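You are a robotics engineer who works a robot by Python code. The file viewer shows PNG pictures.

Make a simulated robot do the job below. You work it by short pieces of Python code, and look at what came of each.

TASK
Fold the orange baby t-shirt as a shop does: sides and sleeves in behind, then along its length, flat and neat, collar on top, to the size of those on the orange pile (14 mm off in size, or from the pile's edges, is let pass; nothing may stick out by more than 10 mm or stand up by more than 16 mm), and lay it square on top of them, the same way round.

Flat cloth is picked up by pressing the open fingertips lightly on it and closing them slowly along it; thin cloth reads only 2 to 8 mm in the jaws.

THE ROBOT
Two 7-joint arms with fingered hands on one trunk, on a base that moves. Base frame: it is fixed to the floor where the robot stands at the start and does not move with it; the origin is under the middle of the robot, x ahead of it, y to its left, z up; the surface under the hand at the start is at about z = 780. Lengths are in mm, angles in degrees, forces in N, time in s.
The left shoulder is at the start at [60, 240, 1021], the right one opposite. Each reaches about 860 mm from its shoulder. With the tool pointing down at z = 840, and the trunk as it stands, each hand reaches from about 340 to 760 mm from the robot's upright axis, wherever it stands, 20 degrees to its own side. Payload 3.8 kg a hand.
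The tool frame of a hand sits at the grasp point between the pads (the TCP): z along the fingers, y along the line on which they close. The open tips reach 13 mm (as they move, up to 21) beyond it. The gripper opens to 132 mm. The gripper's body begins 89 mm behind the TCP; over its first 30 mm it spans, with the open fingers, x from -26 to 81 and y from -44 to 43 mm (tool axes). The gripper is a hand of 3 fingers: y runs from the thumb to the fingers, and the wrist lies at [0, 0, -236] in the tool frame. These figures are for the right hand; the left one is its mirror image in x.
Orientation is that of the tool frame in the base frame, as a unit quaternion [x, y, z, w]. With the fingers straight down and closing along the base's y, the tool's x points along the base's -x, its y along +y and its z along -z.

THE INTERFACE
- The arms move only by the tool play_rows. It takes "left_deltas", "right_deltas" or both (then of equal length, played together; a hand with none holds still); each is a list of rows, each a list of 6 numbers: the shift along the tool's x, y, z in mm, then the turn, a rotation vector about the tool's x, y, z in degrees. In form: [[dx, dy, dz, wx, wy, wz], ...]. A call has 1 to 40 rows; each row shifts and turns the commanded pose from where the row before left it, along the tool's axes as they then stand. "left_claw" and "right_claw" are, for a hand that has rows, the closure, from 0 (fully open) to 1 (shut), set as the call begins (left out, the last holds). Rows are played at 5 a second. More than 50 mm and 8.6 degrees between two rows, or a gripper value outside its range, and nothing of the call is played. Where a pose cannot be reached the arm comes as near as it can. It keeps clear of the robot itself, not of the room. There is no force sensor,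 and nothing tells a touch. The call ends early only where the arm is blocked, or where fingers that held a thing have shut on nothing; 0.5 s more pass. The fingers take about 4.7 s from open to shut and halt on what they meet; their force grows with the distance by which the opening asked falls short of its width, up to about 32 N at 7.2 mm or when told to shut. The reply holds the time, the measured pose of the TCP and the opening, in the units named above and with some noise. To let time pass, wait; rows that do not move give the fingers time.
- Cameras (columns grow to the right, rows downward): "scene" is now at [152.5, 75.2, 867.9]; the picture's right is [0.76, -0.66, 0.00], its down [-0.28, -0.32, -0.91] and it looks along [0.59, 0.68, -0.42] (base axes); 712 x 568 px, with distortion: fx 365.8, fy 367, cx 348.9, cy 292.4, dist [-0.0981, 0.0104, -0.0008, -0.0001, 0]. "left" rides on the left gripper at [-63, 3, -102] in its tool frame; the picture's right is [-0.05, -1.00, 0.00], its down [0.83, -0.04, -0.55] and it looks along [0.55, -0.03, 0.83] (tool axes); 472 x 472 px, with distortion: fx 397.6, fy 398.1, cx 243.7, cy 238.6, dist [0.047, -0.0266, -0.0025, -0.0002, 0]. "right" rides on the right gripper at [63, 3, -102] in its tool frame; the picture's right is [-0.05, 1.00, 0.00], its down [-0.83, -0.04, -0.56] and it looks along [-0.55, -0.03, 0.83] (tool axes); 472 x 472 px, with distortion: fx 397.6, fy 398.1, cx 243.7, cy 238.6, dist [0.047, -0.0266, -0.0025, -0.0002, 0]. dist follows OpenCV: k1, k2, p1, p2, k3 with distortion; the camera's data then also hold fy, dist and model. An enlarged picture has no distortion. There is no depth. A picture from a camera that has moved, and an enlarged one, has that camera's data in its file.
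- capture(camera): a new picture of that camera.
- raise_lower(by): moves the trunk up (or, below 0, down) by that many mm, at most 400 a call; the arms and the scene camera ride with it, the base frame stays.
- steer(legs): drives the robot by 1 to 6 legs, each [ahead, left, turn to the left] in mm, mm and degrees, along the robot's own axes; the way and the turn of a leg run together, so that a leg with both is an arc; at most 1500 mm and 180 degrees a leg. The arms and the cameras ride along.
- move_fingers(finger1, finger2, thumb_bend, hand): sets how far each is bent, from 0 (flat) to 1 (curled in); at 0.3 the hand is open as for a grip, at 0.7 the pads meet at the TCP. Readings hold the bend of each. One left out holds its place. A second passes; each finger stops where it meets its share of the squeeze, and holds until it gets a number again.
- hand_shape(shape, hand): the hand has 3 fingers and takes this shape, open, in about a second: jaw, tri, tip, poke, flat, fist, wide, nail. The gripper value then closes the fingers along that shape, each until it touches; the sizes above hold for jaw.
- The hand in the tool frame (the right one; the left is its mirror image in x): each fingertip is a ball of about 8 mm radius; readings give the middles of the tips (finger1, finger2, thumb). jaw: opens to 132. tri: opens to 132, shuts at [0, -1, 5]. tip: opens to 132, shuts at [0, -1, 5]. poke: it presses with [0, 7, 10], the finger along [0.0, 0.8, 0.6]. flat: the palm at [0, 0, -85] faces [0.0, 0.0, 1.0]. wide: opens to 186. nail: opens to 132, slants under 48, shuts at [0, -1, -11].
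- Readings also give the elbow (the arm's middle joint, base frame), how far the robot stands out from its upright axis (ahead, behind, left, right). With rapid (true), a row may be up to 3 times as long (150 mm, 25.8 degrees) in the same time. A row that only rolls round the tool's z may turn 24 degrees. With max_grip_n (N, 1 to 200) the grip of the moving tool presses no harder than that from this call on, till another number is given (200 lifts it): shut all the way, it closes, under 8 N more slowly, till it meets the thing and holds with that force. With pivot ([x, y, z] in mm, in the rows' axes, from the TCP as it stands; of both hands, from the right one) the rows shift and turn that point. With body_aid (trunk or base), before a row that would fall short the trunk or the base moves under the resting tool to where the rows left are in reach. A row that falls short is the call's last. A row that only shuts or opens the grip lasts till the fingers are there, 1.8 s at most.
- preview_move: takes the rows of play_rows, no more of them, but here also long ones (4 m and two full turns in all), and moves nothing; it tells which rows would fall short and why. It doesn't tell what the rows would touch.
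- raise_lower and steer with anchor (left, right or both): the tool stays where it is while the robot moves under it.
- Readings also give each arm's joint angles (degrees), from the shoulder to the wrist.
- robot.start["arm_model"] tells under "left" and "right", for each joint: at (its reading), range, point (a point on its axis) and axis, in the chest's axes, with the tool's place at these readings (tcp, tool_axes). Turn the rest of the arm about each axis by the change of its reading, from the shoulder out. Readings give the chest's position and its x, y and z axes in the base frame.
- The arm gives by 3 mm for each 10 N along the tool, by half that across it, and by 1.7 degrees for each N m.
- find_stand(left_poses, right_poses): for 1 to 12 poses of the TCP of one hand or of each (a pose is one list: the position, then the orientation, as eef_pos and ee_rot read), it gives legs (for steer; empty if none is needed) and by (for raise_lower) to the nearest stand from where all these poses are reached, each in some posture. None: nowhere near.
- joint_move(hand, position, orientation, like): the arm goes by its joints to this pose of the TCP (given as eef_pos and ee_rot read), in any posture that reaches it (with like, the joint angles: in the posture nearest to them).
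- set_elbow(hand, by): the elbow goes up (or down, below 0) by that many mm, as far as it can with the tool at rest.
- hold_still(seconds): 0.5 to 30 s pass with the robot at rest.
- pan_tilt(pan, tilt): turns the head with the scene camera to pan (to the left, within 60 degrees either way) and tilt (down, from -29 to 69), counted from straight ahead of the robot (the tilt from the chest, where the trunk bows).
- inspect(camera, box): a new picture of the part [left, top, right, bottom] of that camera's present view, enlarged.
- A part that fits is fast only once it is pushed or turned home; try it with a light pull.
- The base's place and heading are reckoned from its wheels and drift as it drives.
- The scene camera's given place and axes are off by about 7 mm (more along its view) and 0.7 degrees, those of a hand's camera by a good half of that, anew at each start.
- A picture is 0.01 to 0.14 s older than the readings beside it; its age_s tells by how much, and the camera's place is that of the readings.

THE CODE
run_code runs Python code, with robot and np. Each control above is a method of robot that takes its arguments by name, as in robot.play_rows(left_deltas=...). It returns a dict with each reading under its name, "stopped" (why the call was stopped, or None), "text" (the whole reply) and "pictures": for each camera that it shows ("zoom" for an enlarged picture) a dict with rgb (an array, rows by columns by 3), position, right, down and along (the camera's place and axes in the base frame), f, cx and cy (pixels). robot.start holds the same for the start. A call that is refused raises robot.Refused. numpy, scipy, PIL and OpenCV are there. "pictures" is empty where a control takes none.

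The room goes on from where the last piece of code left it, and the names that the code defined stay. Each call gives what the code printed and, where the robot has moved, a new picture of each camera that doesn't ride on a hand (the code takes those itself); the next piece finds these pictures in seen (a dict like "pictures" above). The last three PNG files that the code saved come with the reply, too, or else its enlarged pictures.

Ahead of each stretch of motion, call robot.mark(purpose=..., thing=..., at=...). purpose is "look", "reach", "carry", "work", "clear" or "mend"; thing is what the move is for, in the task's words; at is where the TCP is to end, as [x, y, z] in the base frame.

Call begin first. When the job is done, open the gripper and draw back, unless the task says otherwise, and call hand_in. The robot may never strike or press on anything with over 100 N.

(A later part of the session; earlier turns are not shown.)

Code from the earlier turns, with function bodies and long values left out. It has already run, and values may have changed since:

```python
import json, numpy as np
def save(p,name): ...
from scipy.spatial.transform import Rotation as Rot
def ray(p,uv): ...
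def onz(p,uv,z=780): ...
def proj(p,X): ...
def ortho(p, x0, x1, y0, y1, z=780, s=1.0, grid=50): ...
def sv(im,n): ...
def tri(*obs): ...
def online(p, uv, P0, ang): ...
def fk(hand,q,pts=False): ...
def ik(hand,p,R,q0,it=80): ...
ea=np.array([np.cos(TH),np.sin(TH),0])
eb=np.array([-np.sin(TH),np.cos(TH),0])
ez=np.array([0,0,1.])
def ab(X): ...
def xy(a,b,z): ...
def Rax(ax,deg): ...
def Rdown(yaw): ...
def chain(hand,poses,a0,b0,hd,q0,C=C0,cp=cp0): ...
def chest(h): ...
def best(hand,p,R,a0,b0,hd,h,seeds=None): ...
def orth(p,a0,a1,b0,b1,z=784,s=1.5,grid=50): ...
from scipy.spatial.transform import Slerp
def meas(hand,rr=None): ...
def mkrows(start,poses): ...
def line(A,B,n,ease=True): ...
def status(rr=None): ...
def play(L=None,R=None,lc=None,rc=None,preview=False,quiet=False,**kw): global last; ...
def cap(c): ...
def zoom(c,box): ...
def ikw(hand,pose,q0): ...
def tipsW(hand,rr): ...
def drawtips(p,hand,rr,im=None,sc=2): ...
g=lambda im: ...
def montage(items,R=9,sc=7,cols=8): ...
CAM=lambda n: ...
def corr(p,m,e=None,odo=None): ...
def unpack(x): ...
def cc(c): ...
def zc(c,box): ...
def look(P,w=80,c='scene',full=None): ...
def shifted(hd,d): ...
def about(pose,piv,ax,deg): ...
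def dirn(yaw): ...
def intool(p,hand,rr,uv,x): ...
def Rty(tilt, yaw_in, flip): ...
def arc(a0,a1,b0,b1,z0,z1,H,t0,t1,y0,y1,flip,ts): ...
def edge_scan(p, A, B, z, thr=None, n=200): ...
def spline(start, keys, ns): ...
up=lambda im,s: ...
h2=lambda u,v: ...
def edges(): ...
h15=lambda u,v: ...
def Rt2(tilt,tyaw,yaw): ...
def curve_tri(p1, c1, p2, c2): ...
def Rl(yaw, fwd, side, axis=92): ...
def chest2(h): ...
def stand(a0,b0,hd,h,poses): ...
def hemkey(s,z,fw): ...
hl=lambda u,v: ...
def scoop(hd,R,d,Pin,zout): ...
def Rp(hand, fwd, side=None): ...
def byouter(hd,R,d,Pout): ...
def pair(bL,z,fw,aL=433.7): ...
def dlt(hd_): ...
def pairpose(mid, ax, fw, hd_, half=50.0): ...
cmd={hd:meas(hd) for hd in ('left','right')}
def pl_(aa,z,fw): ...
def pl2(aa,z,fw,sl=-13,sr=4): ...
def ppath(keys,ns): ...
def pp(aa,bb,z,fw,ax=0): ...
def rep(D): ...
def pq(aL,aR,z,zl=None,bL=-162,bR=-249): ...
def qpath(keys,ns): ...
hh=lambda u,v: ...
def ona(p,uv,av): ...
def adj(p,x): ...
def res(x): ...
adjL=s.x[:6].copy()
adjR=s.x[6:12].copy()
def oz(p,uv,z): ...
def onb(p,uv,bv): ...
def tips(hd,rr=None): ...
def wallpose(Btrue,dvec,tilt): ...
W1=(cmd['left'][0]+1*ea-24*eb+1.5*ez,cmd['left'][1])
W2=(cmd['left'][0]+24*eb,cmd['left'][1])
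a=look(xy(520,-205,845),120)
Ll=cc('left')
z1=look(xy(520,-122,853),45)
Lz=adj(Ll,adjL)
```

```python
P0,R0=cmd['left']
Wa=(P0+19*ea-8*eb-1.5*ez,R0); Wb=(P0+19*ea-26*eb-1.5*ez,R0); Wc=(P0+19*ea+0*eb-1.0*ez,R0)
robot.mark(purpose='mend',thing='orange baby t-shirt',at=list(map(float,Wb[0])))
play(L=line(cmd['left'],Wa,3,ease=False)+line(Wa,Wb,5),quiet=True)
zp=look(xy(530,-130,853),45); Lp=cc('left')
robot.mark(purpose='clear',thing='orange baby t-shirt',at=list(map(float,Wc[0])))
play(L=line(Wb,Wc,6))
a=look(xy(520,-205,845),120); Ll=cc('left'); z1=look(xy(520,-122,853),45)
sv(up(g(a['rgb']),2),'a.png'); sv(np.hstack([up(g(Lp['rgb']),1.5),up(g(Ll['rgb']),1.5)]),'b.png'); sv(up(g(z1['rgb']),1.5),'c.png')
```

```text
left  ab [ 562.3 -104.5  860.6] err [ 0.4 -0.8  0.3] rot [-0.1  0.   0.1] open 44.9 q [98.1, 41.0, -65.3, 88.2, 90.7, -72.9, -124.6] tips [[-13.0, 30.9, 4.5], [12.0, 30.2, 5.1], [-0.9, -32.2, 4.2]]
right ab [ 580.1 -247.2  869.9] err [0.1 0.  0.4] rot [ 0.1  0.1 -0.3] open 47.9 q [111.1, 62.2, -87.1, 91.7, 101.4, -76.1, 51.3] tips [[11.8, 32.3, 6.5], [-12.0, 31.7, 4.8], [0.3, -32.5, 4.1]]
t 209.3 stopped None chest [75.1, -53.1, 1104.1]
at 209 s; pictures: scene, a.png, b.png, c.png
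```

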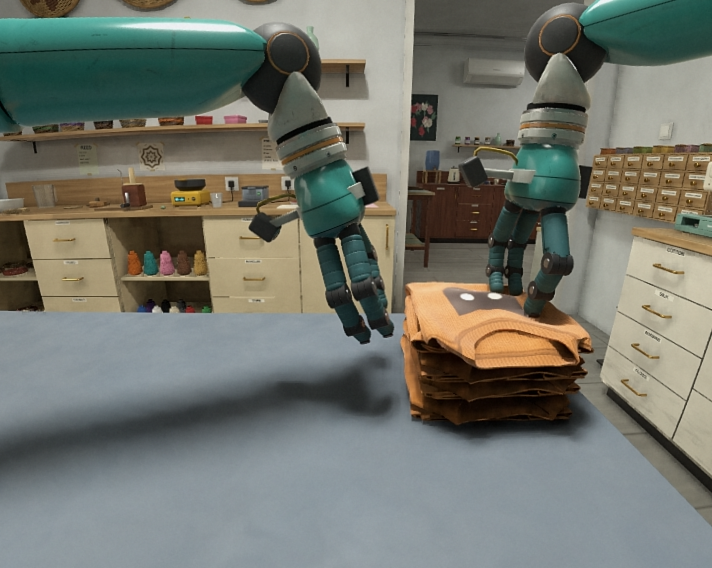

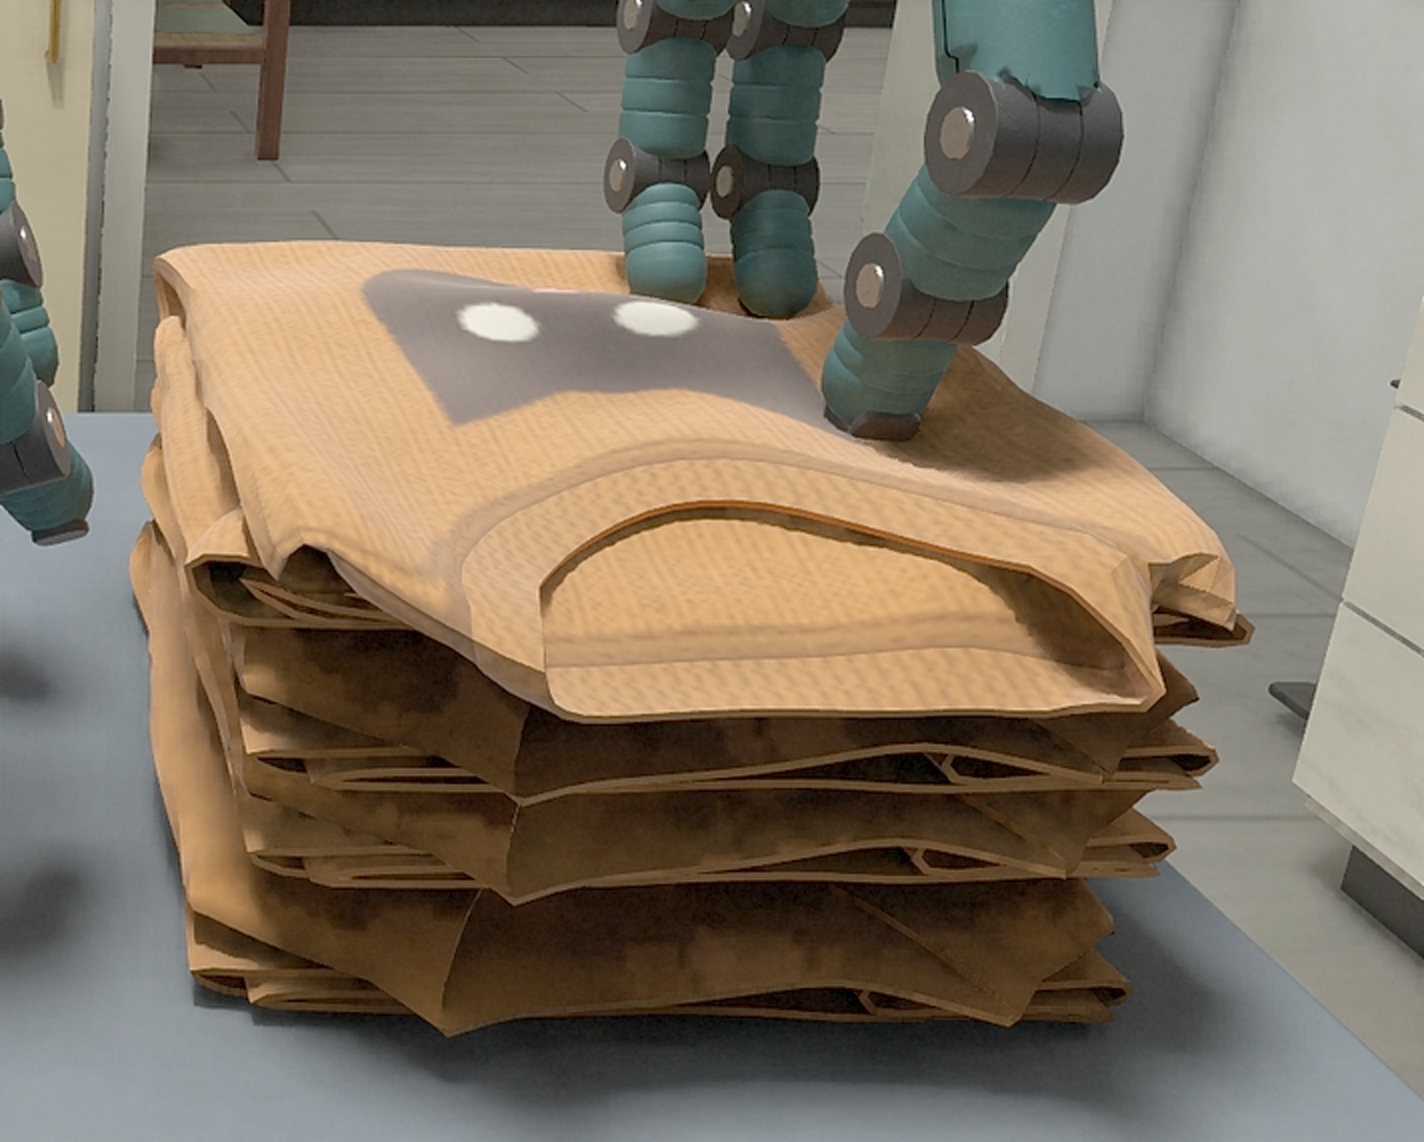

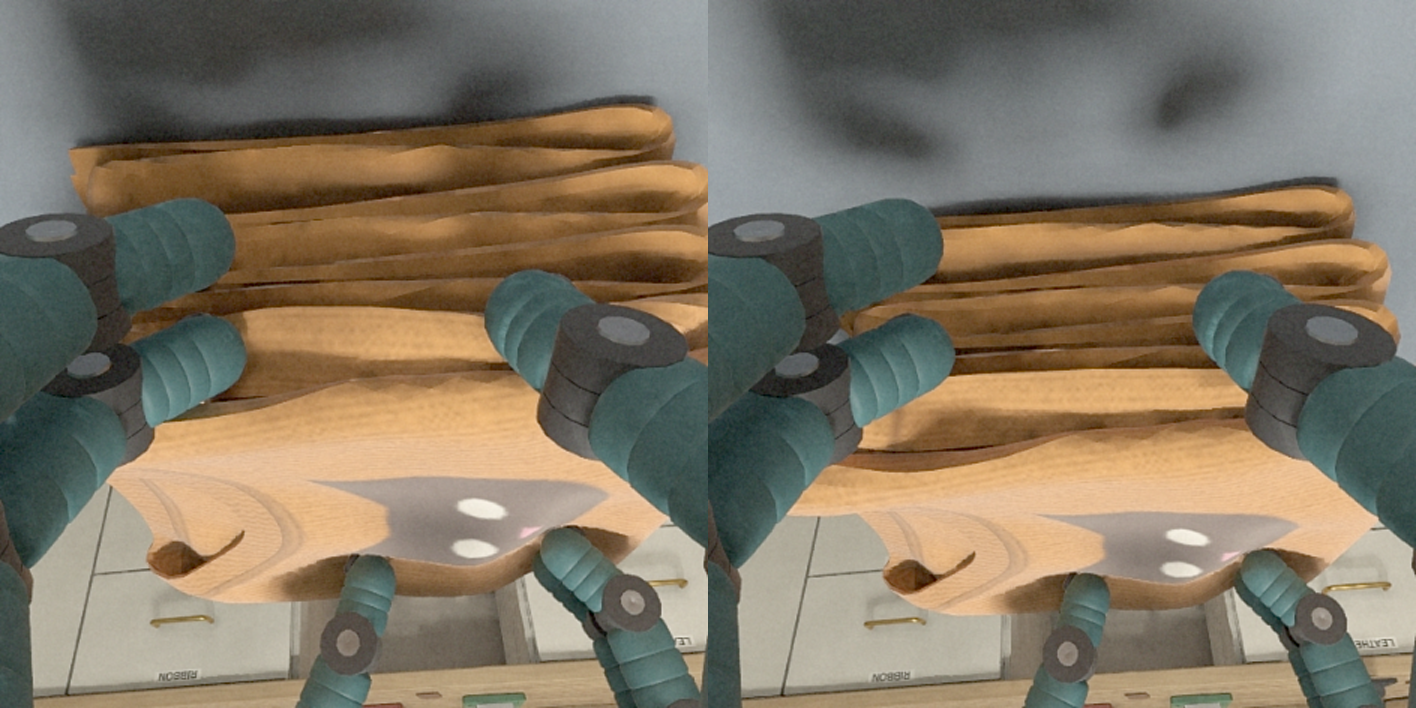

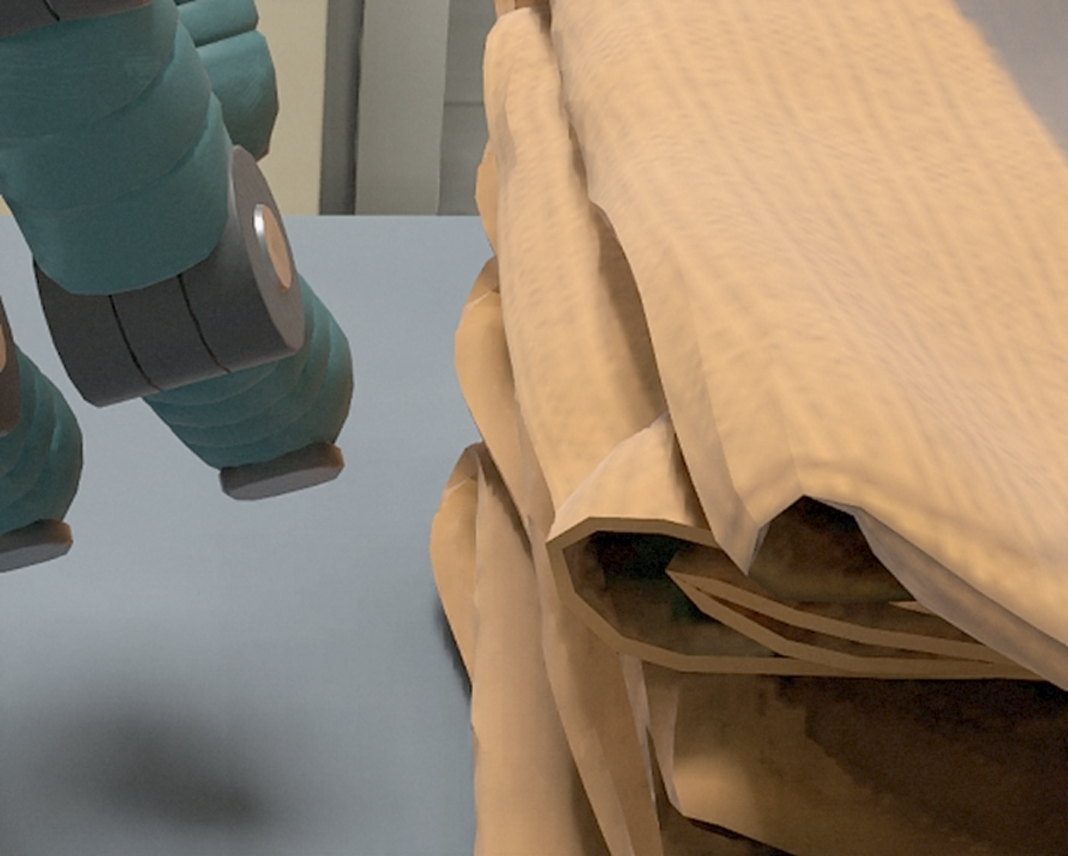

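```python
rT=np.array([0.2,-32.3,4.1]); rI=np.array([12.0,31.8,5.5]); rO=np.array([-12,31.7,4.8])
def wallposeR(Ttrue,dvec,tilt,off=np.zeros(3)):
    d=xy(*dvec)-xy(0,0,0); d/=np.linalg.norm(d)
    zt=np.cos(np.radians(tilt))*(-ez)+np.sin(np.radians(tilt))*(eb)
    dt=(rI-rT)/np.linalg.norm(rI-rT)
    Rm=Rot.align_vectors([d,zt],[dt,[0,0,1]],weights=[1000,1])[0].as_matrix()
    return (xy(*(np.array(Ttrue)-off))-Rm@rT,Rm)
V0=wallposeR((500,-306,853),(64,-4,0),22)
Vh=(V0[0]+50*ez-8*eb+18*ea,V0[1])
print(ab(V0[0]),ab(Vh[0]),'cam',ab(Vh[0]+Vh[1]@np.array([63,3,-102])))
up1=shifted('right',[0,0,22])
R=line(cmd['right'],up1,3,ease=False)+line(up1,Vh,6)
o=play(R=R+line(Vh,V0,4),preview=True)
if 'every row is in reach' in o['text']:
    robot.mark(purpose='mend',thing='orange baby t-shirt',at=list(map(float,V0[0])))
    play(R=R)
    a=look(xy(520,-205,845),120); Rr=cc('right'); Ll=cc('left')
    sv(up(g(a['rgb']),2),'a.png'); sv(up(g(Rr['rgb']),2),'b.png'); sv(g(orth(adj(Rr,adjR),440,670,-320,-220,z=852,s=4,grid=10)),'c.png')
```

```text
[ 531.1 -315.4  855.2] [ 549.1 -323.4  905.2] cam [ 562.4 -305.4 1023. ]
every row is in reach
right fingertips at the last pose, as now bent (base frame): [[611.0, -207.0, 853.0], [609.0, -230.0, 845.0], [545.0, -215.0, 853.0]]
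left  ab [ 562.2 -104.9  860.2] err [ 0.4 -1.2 -0.1] rot [-0.1  0.   0.1] open 44.9 q [98.1, 41.0, -65.4, 88.1, 90.7, -72.8, -124.6] tips [[-13.0, 30.9, 4.5], [12.0, 30.2, 5.1], [-0.9, -32.2, 4.2]]
right ab [ 549.2 -323.4  906.4] err [ 0.1 -0.   1.2] rot [-0.  -0.3 -0. ] open 47.9 q [103.3, 84.6, -80.8, 99.9, 116.0, -66.4, 46.7] tips [[11.8, 32.3, 6.5], [-12.0, 31.7, 4.8], [0.3, -32.5, 4.1]]
t 211.5 stopped None chest [75.1, -53.4, 1104.6]
at 212 s; pictures: scene, a.png, b.png, c.png
```

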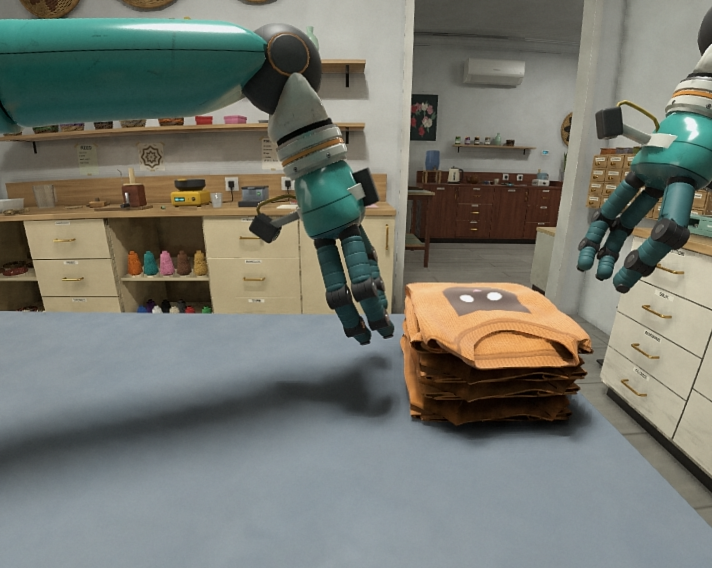

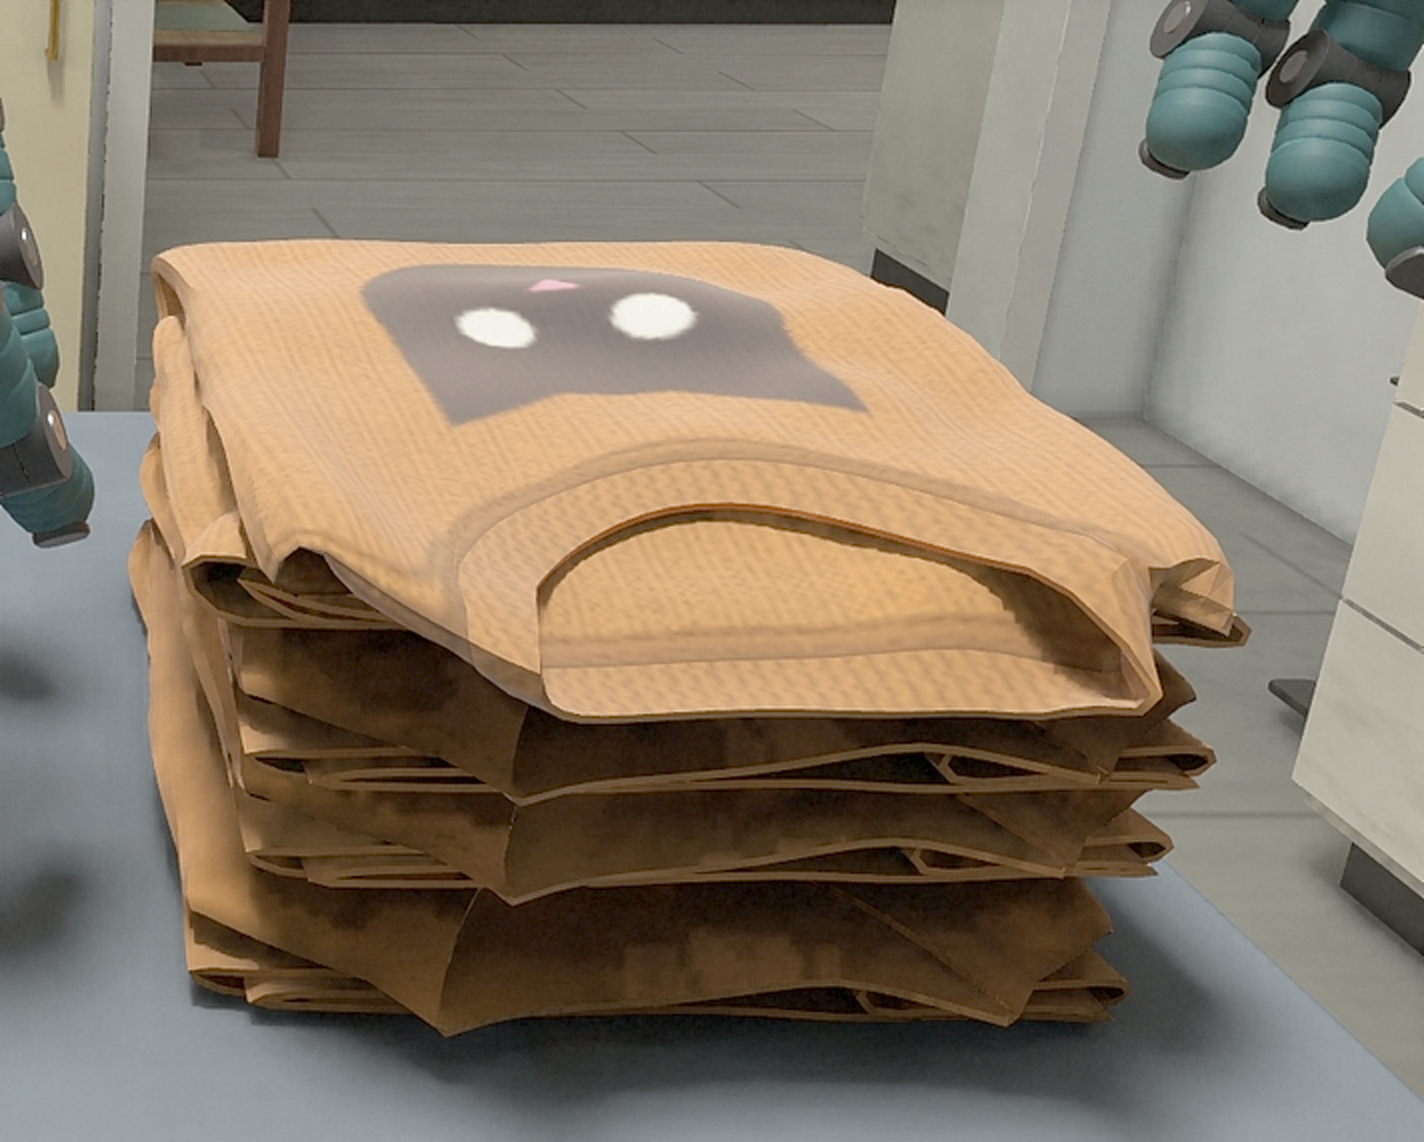

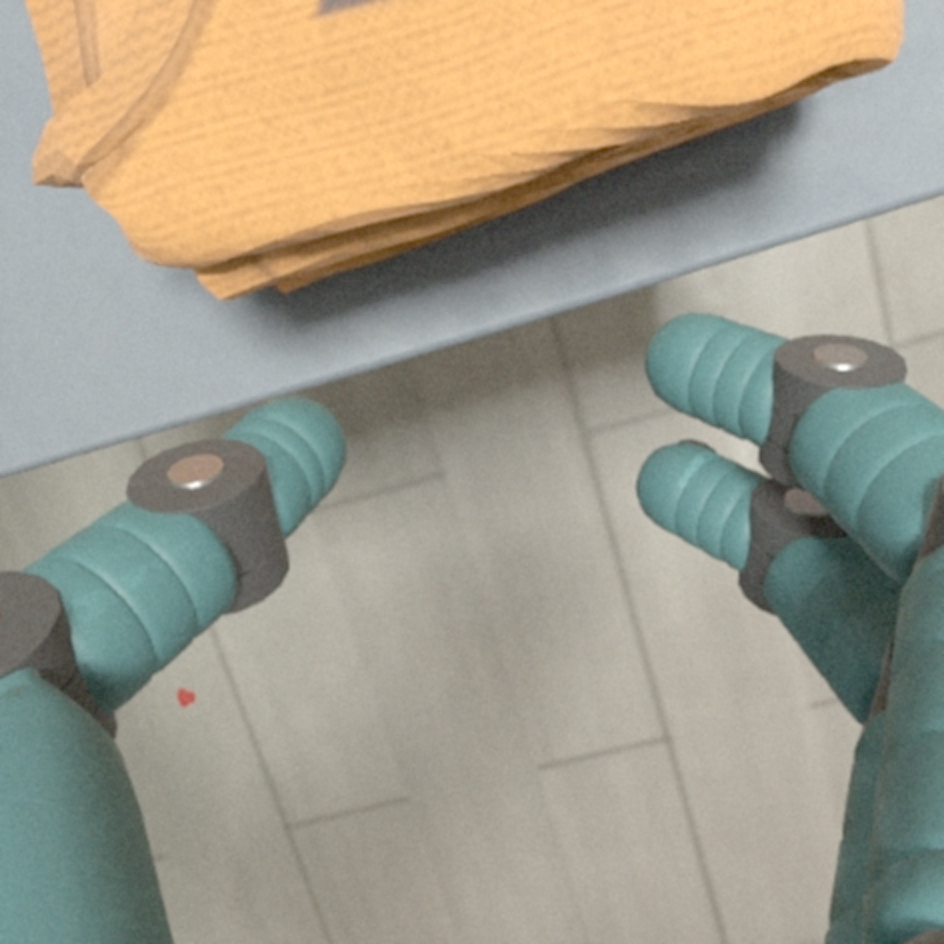

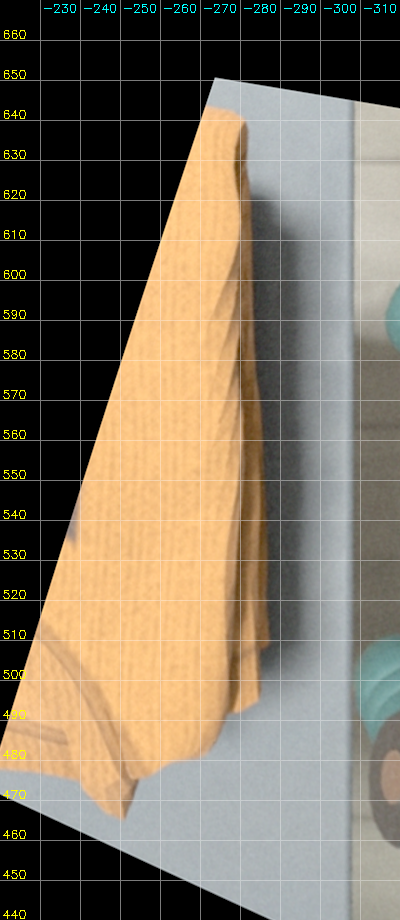

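```python
z3=zc('right',[10,40,190,220]); sv(up(g(z3['rgb']),2),'a.png')
Rz=adj(Rr,adjR)
for nm,c in (('adj',Rz),('raw',Rr)):
    print(nm); _=rep({'hemR':[(a,hh(1250,634)),(c,hh(220,298))],'neckR':[(a,hh(1152,708)),(c,hh(34,180))],'earR':[(a,hh(869,412)),(c,hh(316,15))],'P2hemR':[(a,hh(1172,848)),(c,hh(288,292))],'PhemR':[(a,hh(1215,758)),(c,hh(288,292))],'shR':[(a,hh(1222,562)),(c,hh(140,255))]})
print('top right edge',[oz(Rz,uv,855) for uv in [(140,255),(190,266),(260,252),(350,228),(450,201),(600,150),(750,103),(850,62),(895,58)]])
print('low right edge',[oz(Rz,uv,846) for uv in [(220,298),(275,283),(350,260),(450,226),(560,187),(700,133),(800,95),(885,66)]])
```

```text
adj
hemR     [ 492.2 -283.6  844.5] [0.4, 0.4]
neckR    [ 463.5 -249.5  848.5] [0.3, 0.3]
earR     [ 535.8 -243.3  864. ] [0.3, 0.3]
P2hemR   [ 495.9 -282.7  803.7] [0.4, 0.4]
PhemR    [ 499.  -285.9  819. ] [2.4, 2.4]
shR      [ 485.5 -272.2  860. ] [0.3, 0.3]
raw
hemR     [ 489.4 -280.4  846.2] [1.1, 1.1]
neckR    [ 460.5 -246.2  850.5] [1.1, 1.1]
earR     [ 533.  -240.4  865.6] [1.4, 1.4]
P2hemR   [ 492.9 -279.3  805.9] [1.2, 1.2]
PhemR    [ 496.1 -282.5  821. ] [3.2, 3.2]
shR      [ 482.6 -269.   861.5] [0.5, 0.5]
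top right edge [array([ 483. , -271.5,  855. ]), array([ 492.5, -276.6,  855. ]), array([ 508. , -278.2,  855. ]), array([ 528. , -279.2,  855. ]), array([ 549.7, -280.2,  855. ]), array([ 581.5, -280. ,  855. ]), array([ 611.5, -280.6,  855. ]), array([ 630.9, -279.4,  855. ]), array([ 639. , -281.3,  855. ])]
low right edge [array([ 493. , -283.5,  846. ]), array([ 506.2, -284. ,  846. ]), array([ 524.1, -284.2,  846. ]), array([ 547.5, -283.8,  846. ]), array([ 572.6, -283.2,  846. ]), array([ 603.2, -281.8,  846. ]), array([ 624. , -280.9,  846. ]), array([ 641. , -280.9,  846. ])]
at 212 s; pictures: a.png
```

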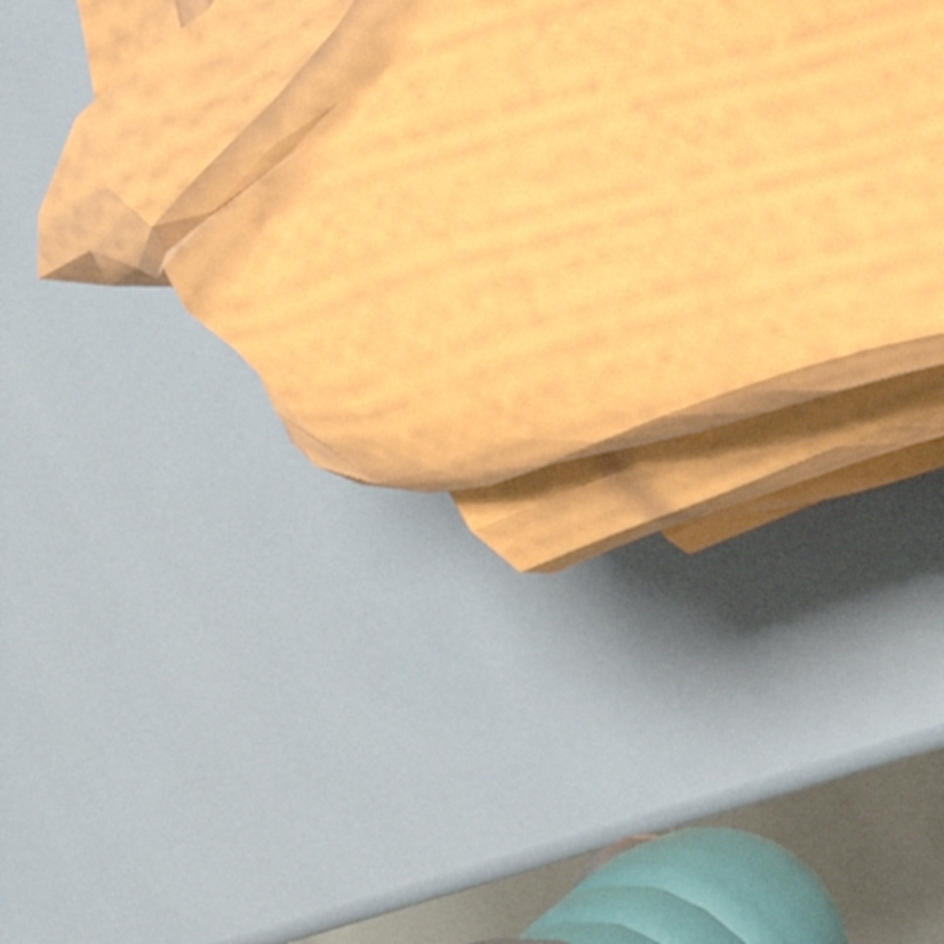

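```python
tB=np.array([12.2,14.8,5.0]); tT=np.array([-0.2,-15.2,4.2]); tA=np.array([-12.4,14.8,4.5])
offL=np.array([0,8.5,-4.2])
W0=wallpose((509,-106,853),(32,-1,0),28); W1=wallpose((509,-130,852.5),(32,-1,0),28)
print(ab(W0[0]),[ab(W0[0]+W0[1]@t)+offL for t in (tA,tB,tT)])
RR=Rl(0,0,8,0)
Rp=spline(cmd['right'],[(xy(568,-250,903),Slerp([0,1],Rot.from_matrix([cmd['right'][1],RR]))(0.75).as_matrix()),(xy(576,-214,886),RR)],[5,4])
Rp+=line(Rp[-1],(xy(576,-213,868.7),RR),3)
Rp+=line(Rp[-1],(xy(585,-210.5,868.7),RR),5)
Lp_=line(cmd['left'],W0,10); Lp_+=[W0]*(len(Rp)-len(Lp_))
print([np.round(ab(p[0])) for p in Rp])
o=play(L=Lp_+line(W0,W1,6),R=Rp+[Rp[-1]]*6,preview=True)
if 'every row is in reach' in o['text']:
    robot.mark(purpose='mend',thing='orange baby t-shirt',at=list(map(float,Rp[-1][0])))
    play(L=Lp_,R=Rp,lc=0.9)
    a=look(xy(520,-205,845),120); Ll=cc('left'); Rr=cc('right'); z1=look(xy(520,-122,853),45)
    sv(up(g(a['rgb']),2),'a.png'); sv(np.hstack([up(g(Ll['rgb']),1.5),up(g(Rr['rgb']),1.5)]),'b.png'); sv(up(g(z1['rgb']),1.5),'c.png')
    for t in tips('left'):
        tt=xy(*(ab(t)+offL)); print(ab(tt),np.round((proj(z1,tt)[0]+0.5)*1.5,0),np.round((proj(Ll,t)[0]+0.5)*1.5,0))
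```

```text
[ 527.7 -108.   858.6] [array([519. , -86.1, 842.6]), array([ 509., -106.,  853.]), array([ 541.5, -107. ,  853. ])]
[array([ 553., -307.,  906.]), array([ 557., -291.,  906.]), array([ 561., -276.,  906.]), array([ 565., -262.,  905.]), array([ 568., -250.,  903.]), array([ 571., -239.,  900.]), array([ 573., -230.,  896.]), array([ 574., -222.,  891.]), array([ 576., -214.,  886.]), array([ 576., -214.,  881.]), array([ 576., -213.,  874.]), array([ 576., -213.,  869.]), array([ 577., -213.,  869.]), array([ 579., -212.,  869.]), array([ 582., -211.,  869.]), array([ 584., -211.,  869.]), array([ 585., -210.,  869.])]
every row is in reach
left fingertips at the last pose, as now bent (base frame): [[516.0, -25.0, 843.0], [511.0, -45.0, 854.0], [574.0, -48.0, 860.0]]
right fingertips at the last pose, as now bent (base frame): [[642.0, -87.0, 865.0], [646.0, -111.0, 862.0], [580.0, -111.0, 865.0]]
left  ab [ 527.9 -108.7  858.8] err [ 0.3 -0.7  0.2] rot [-0.   0.2  0.2] open 12.9 q [94.0, 44.5, -63.8, 96.4, 92.0, -68.0, -134.8] tips [[-12.3, 14.1, 5.3], [11.4, 13.6, 4.8], [-0.3, -16.0, 3.9]]
right ab [ 584.4 -210.4  869.3] err [-0.6  0.1  0.6] rot [ 0.  -0.1  0.1] open 47.9 q [110.1, 59.0, -85.2, 90.1, 102.4, -73.8, 52.3] tips [[11.8, 32.3, 6.5], [-12.0, 31.7, 4.8], [0.3, -32.5, 4.1]]
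t 215.1 stopped None chest [75.0, -53.2, 1104.5]
[519.8 -87.6 842.3] [ 76. 553.] [287. 245.]
[ 510.7 -106.5  853.3] [339. 473.] [292. 357.]
[ 542.5 -107.8  853.5] [307. 303.] [447. 315.]
at 215 s; pictures: scene, a.png, b.png, c.png
```

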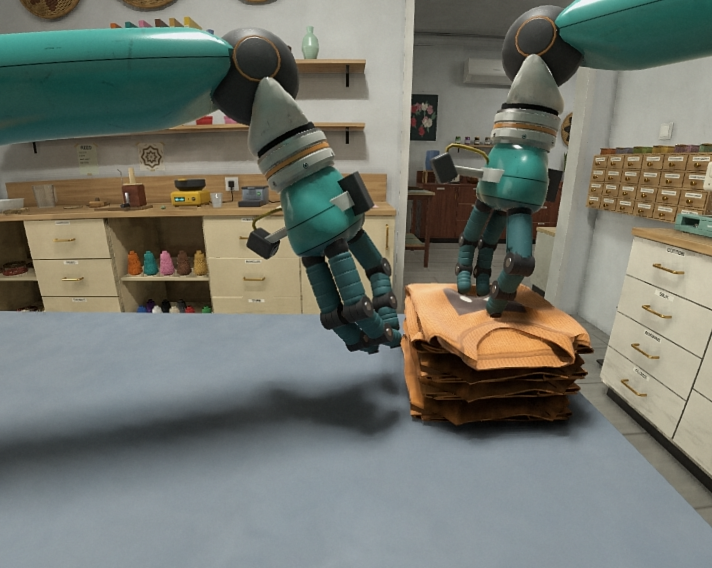

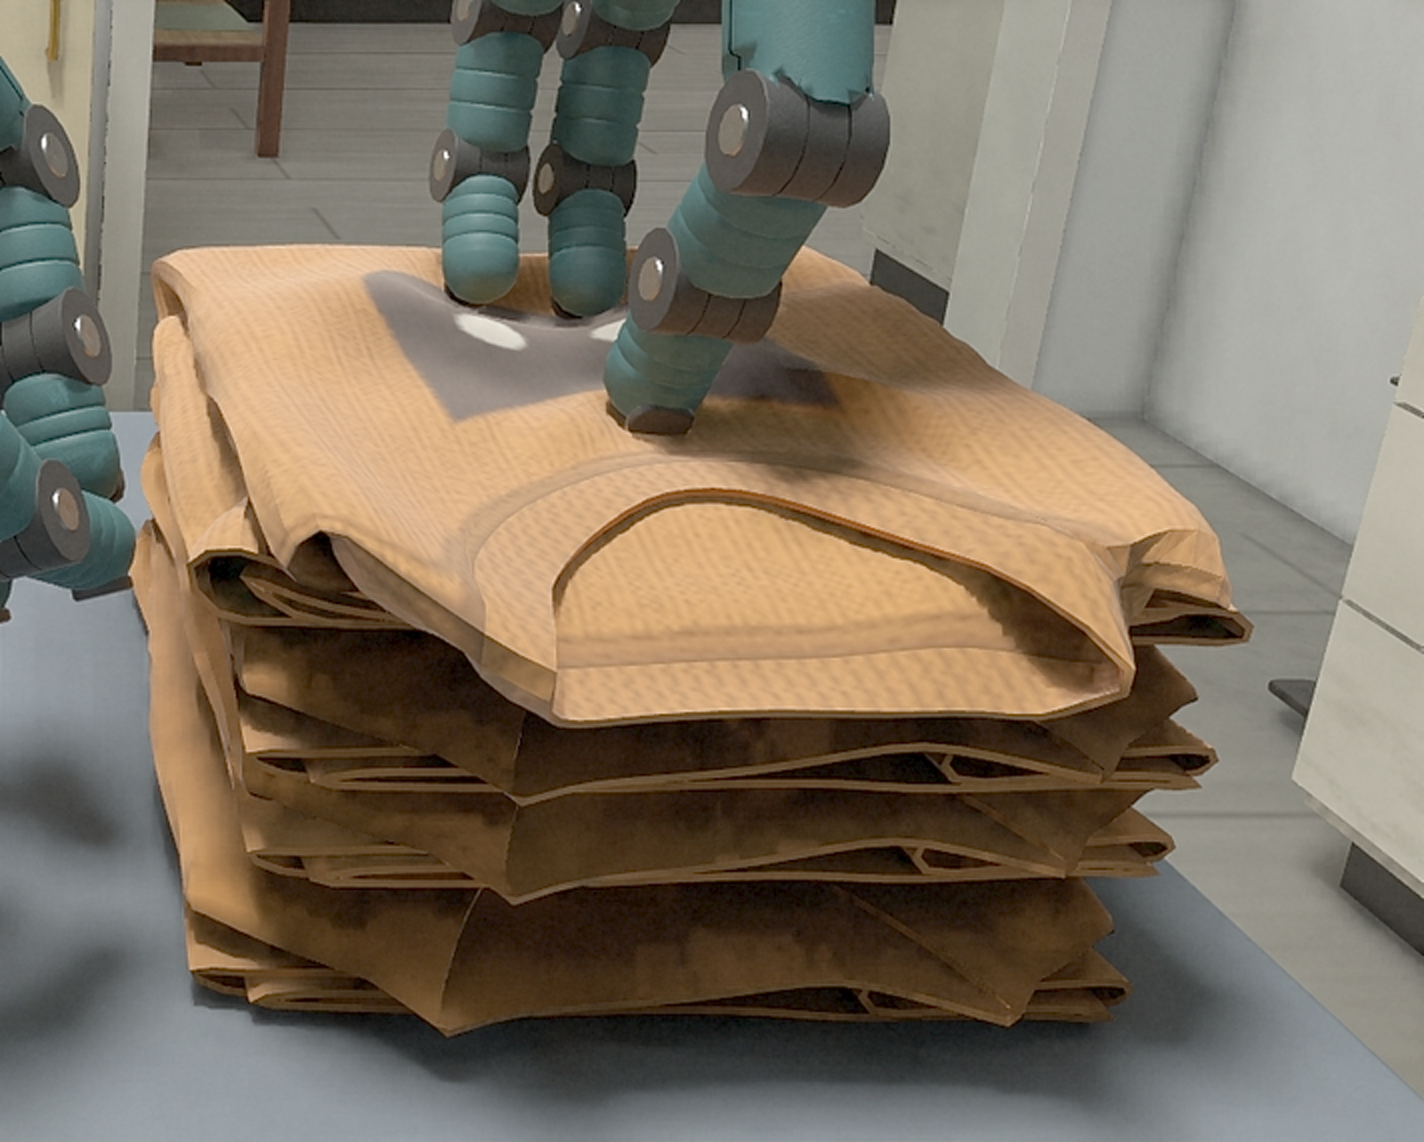

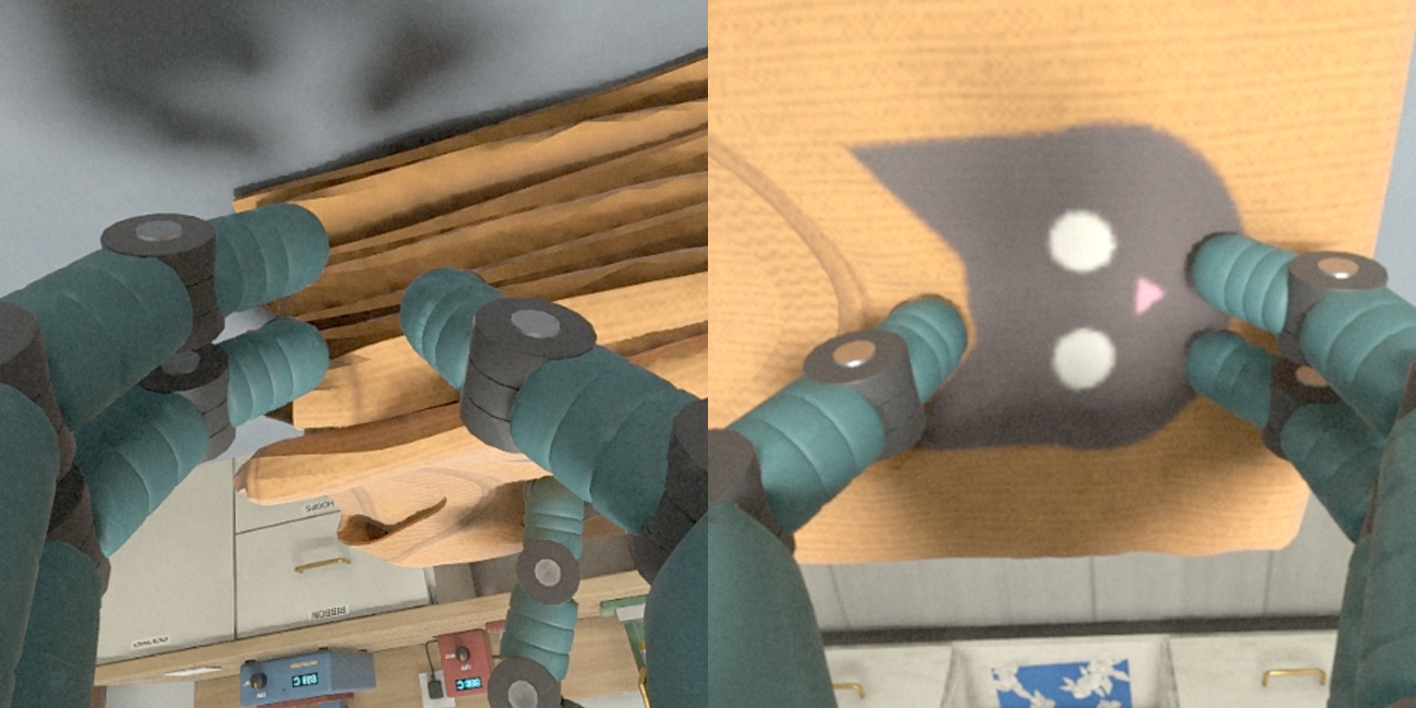

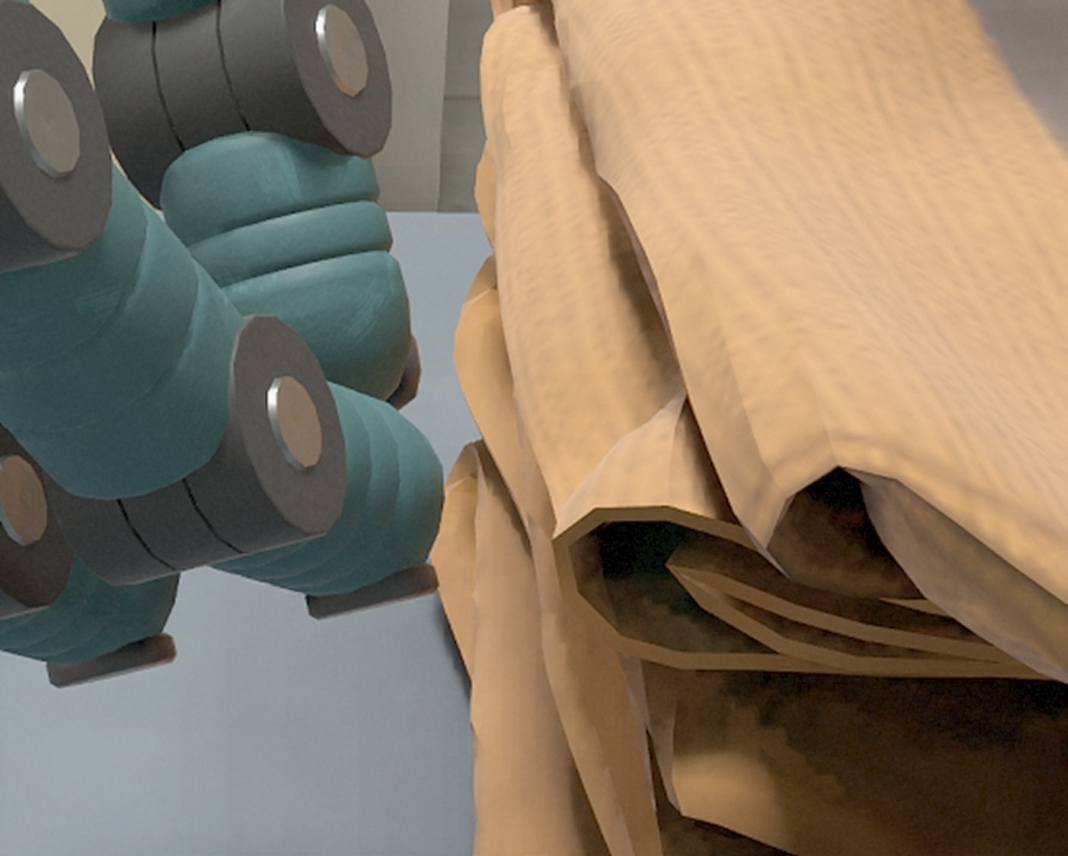

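```python
Lz=adj(Ll,adjL)
for nm,c in (('adj',adj(Rr,adjR)),('raw',Rr)):
    print(nm); _=rep({'earL':[(a,hh(455,420)),(c,h15(846-708,147))],'eyeL':[(a,hh(491,331)),(c,h15(1081-708,241))]})
    print('far edge',[np.round(ab(np.ravel(onz(c,h15(u-708,v),856))),1) for u,v in [(1412,5),(1395,130),(1377,240),(1300,530)]])
_=rep({'shL':[(z1,h15(838,467)),(Lz,h15(245,480))],'neckL':[(a,hh(557,718)),(Lz,h15(236,490))],'hemL':[(z1,h15(556,540)),(Lz,h15(293,402))]})
```

```text
adj
earL     [ 540.8 -173.5  860.4] [0.6, 0.6]
eyeL     [ 584.9 -193.8  861.1] [0.5, 0.5]
far edge [array([ 646.4, -155.5,  856. ]), array([ 647.3, -176.4,  856. ]), array([ 647.7, -198.1,  856. ]), array([ 640.4, -277.5,  856. ])]
raw
earL     [ 538.4 -171.3  861.3] [1.9, 1.9]
eyeL     [ 583.  -191.6  861.5] [2.0, 2.0]
far edge [array([ 645.1, -151.5,  856. ]), array([ 646. , -172.5,  856. ]), array([ 646.4, -194.3,  856. ]), array([ 639.1, -273.8,  856. ])]
shL      [ 485.  -136.6  864.8] [1.1, 1.1]
neckL    [ 462.9 -167.4  850.5] [3.0, 3.0]
hemL     [ 503.3 -122.5  852.9] [1.7, 1.7]
at 215 s; pictures: none, as the robot has not moved
```

```python
Rb=Rr
P1=(xy(585,-210.5,866.2),RR); P2=(xy(594,-209.5,866.2),RR)
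robot.mark(purpose='mend',thing='orange baby t-shirt',at=list(map(float,P2[0])))
play(R=line(cmd['right'],P1,2)+line(P1,P2,6))
a=look(xy(520,-205,845),120); Ll=cc('left'); Rr=cc('right'); z1=look(xy(520,-122,853),45)
sv(up(g(a['rgb']),2),'a.png'); sv(np.hstack([up(g(Ll['rgb']),1.5),up(g(Rr['rgb']),1.5)]),'b.png'); sv(up(g(z1['rgb']),1.5),'c.png')
```

```text
left  ab [ 527.9 -108.7  858.8] err [ 0.3 -0.7  0.2] rot [-0.   0.2  0.2] open 12.9 q [94.0, 44.5, -63.8, 96.4, 92.0, -68.0, -134.8] tips [[-12.3, 14.1, 5.3], [11.4, 13.6, 4.8], [-0.3, -16.0, 3.9]]
right ab [ 594.  -209.4  867.2] err [-0.   0.1  1. ] rot [ 0.  -0.1 -0. ] open 45.9 q [109.9, 57.6, -85.0, 87.2, 102.5, -74.1, 50.8] tips [[11.8, 32.3, 6.5], [-12.0, 31.7, 4.8], [-0.5, -33.6, 5.1]]
t 217.3 stopped None chest [75.0, -53.2, 1104.5]
at 217 s; pictures: scene, a.png, b.png, c.png
```

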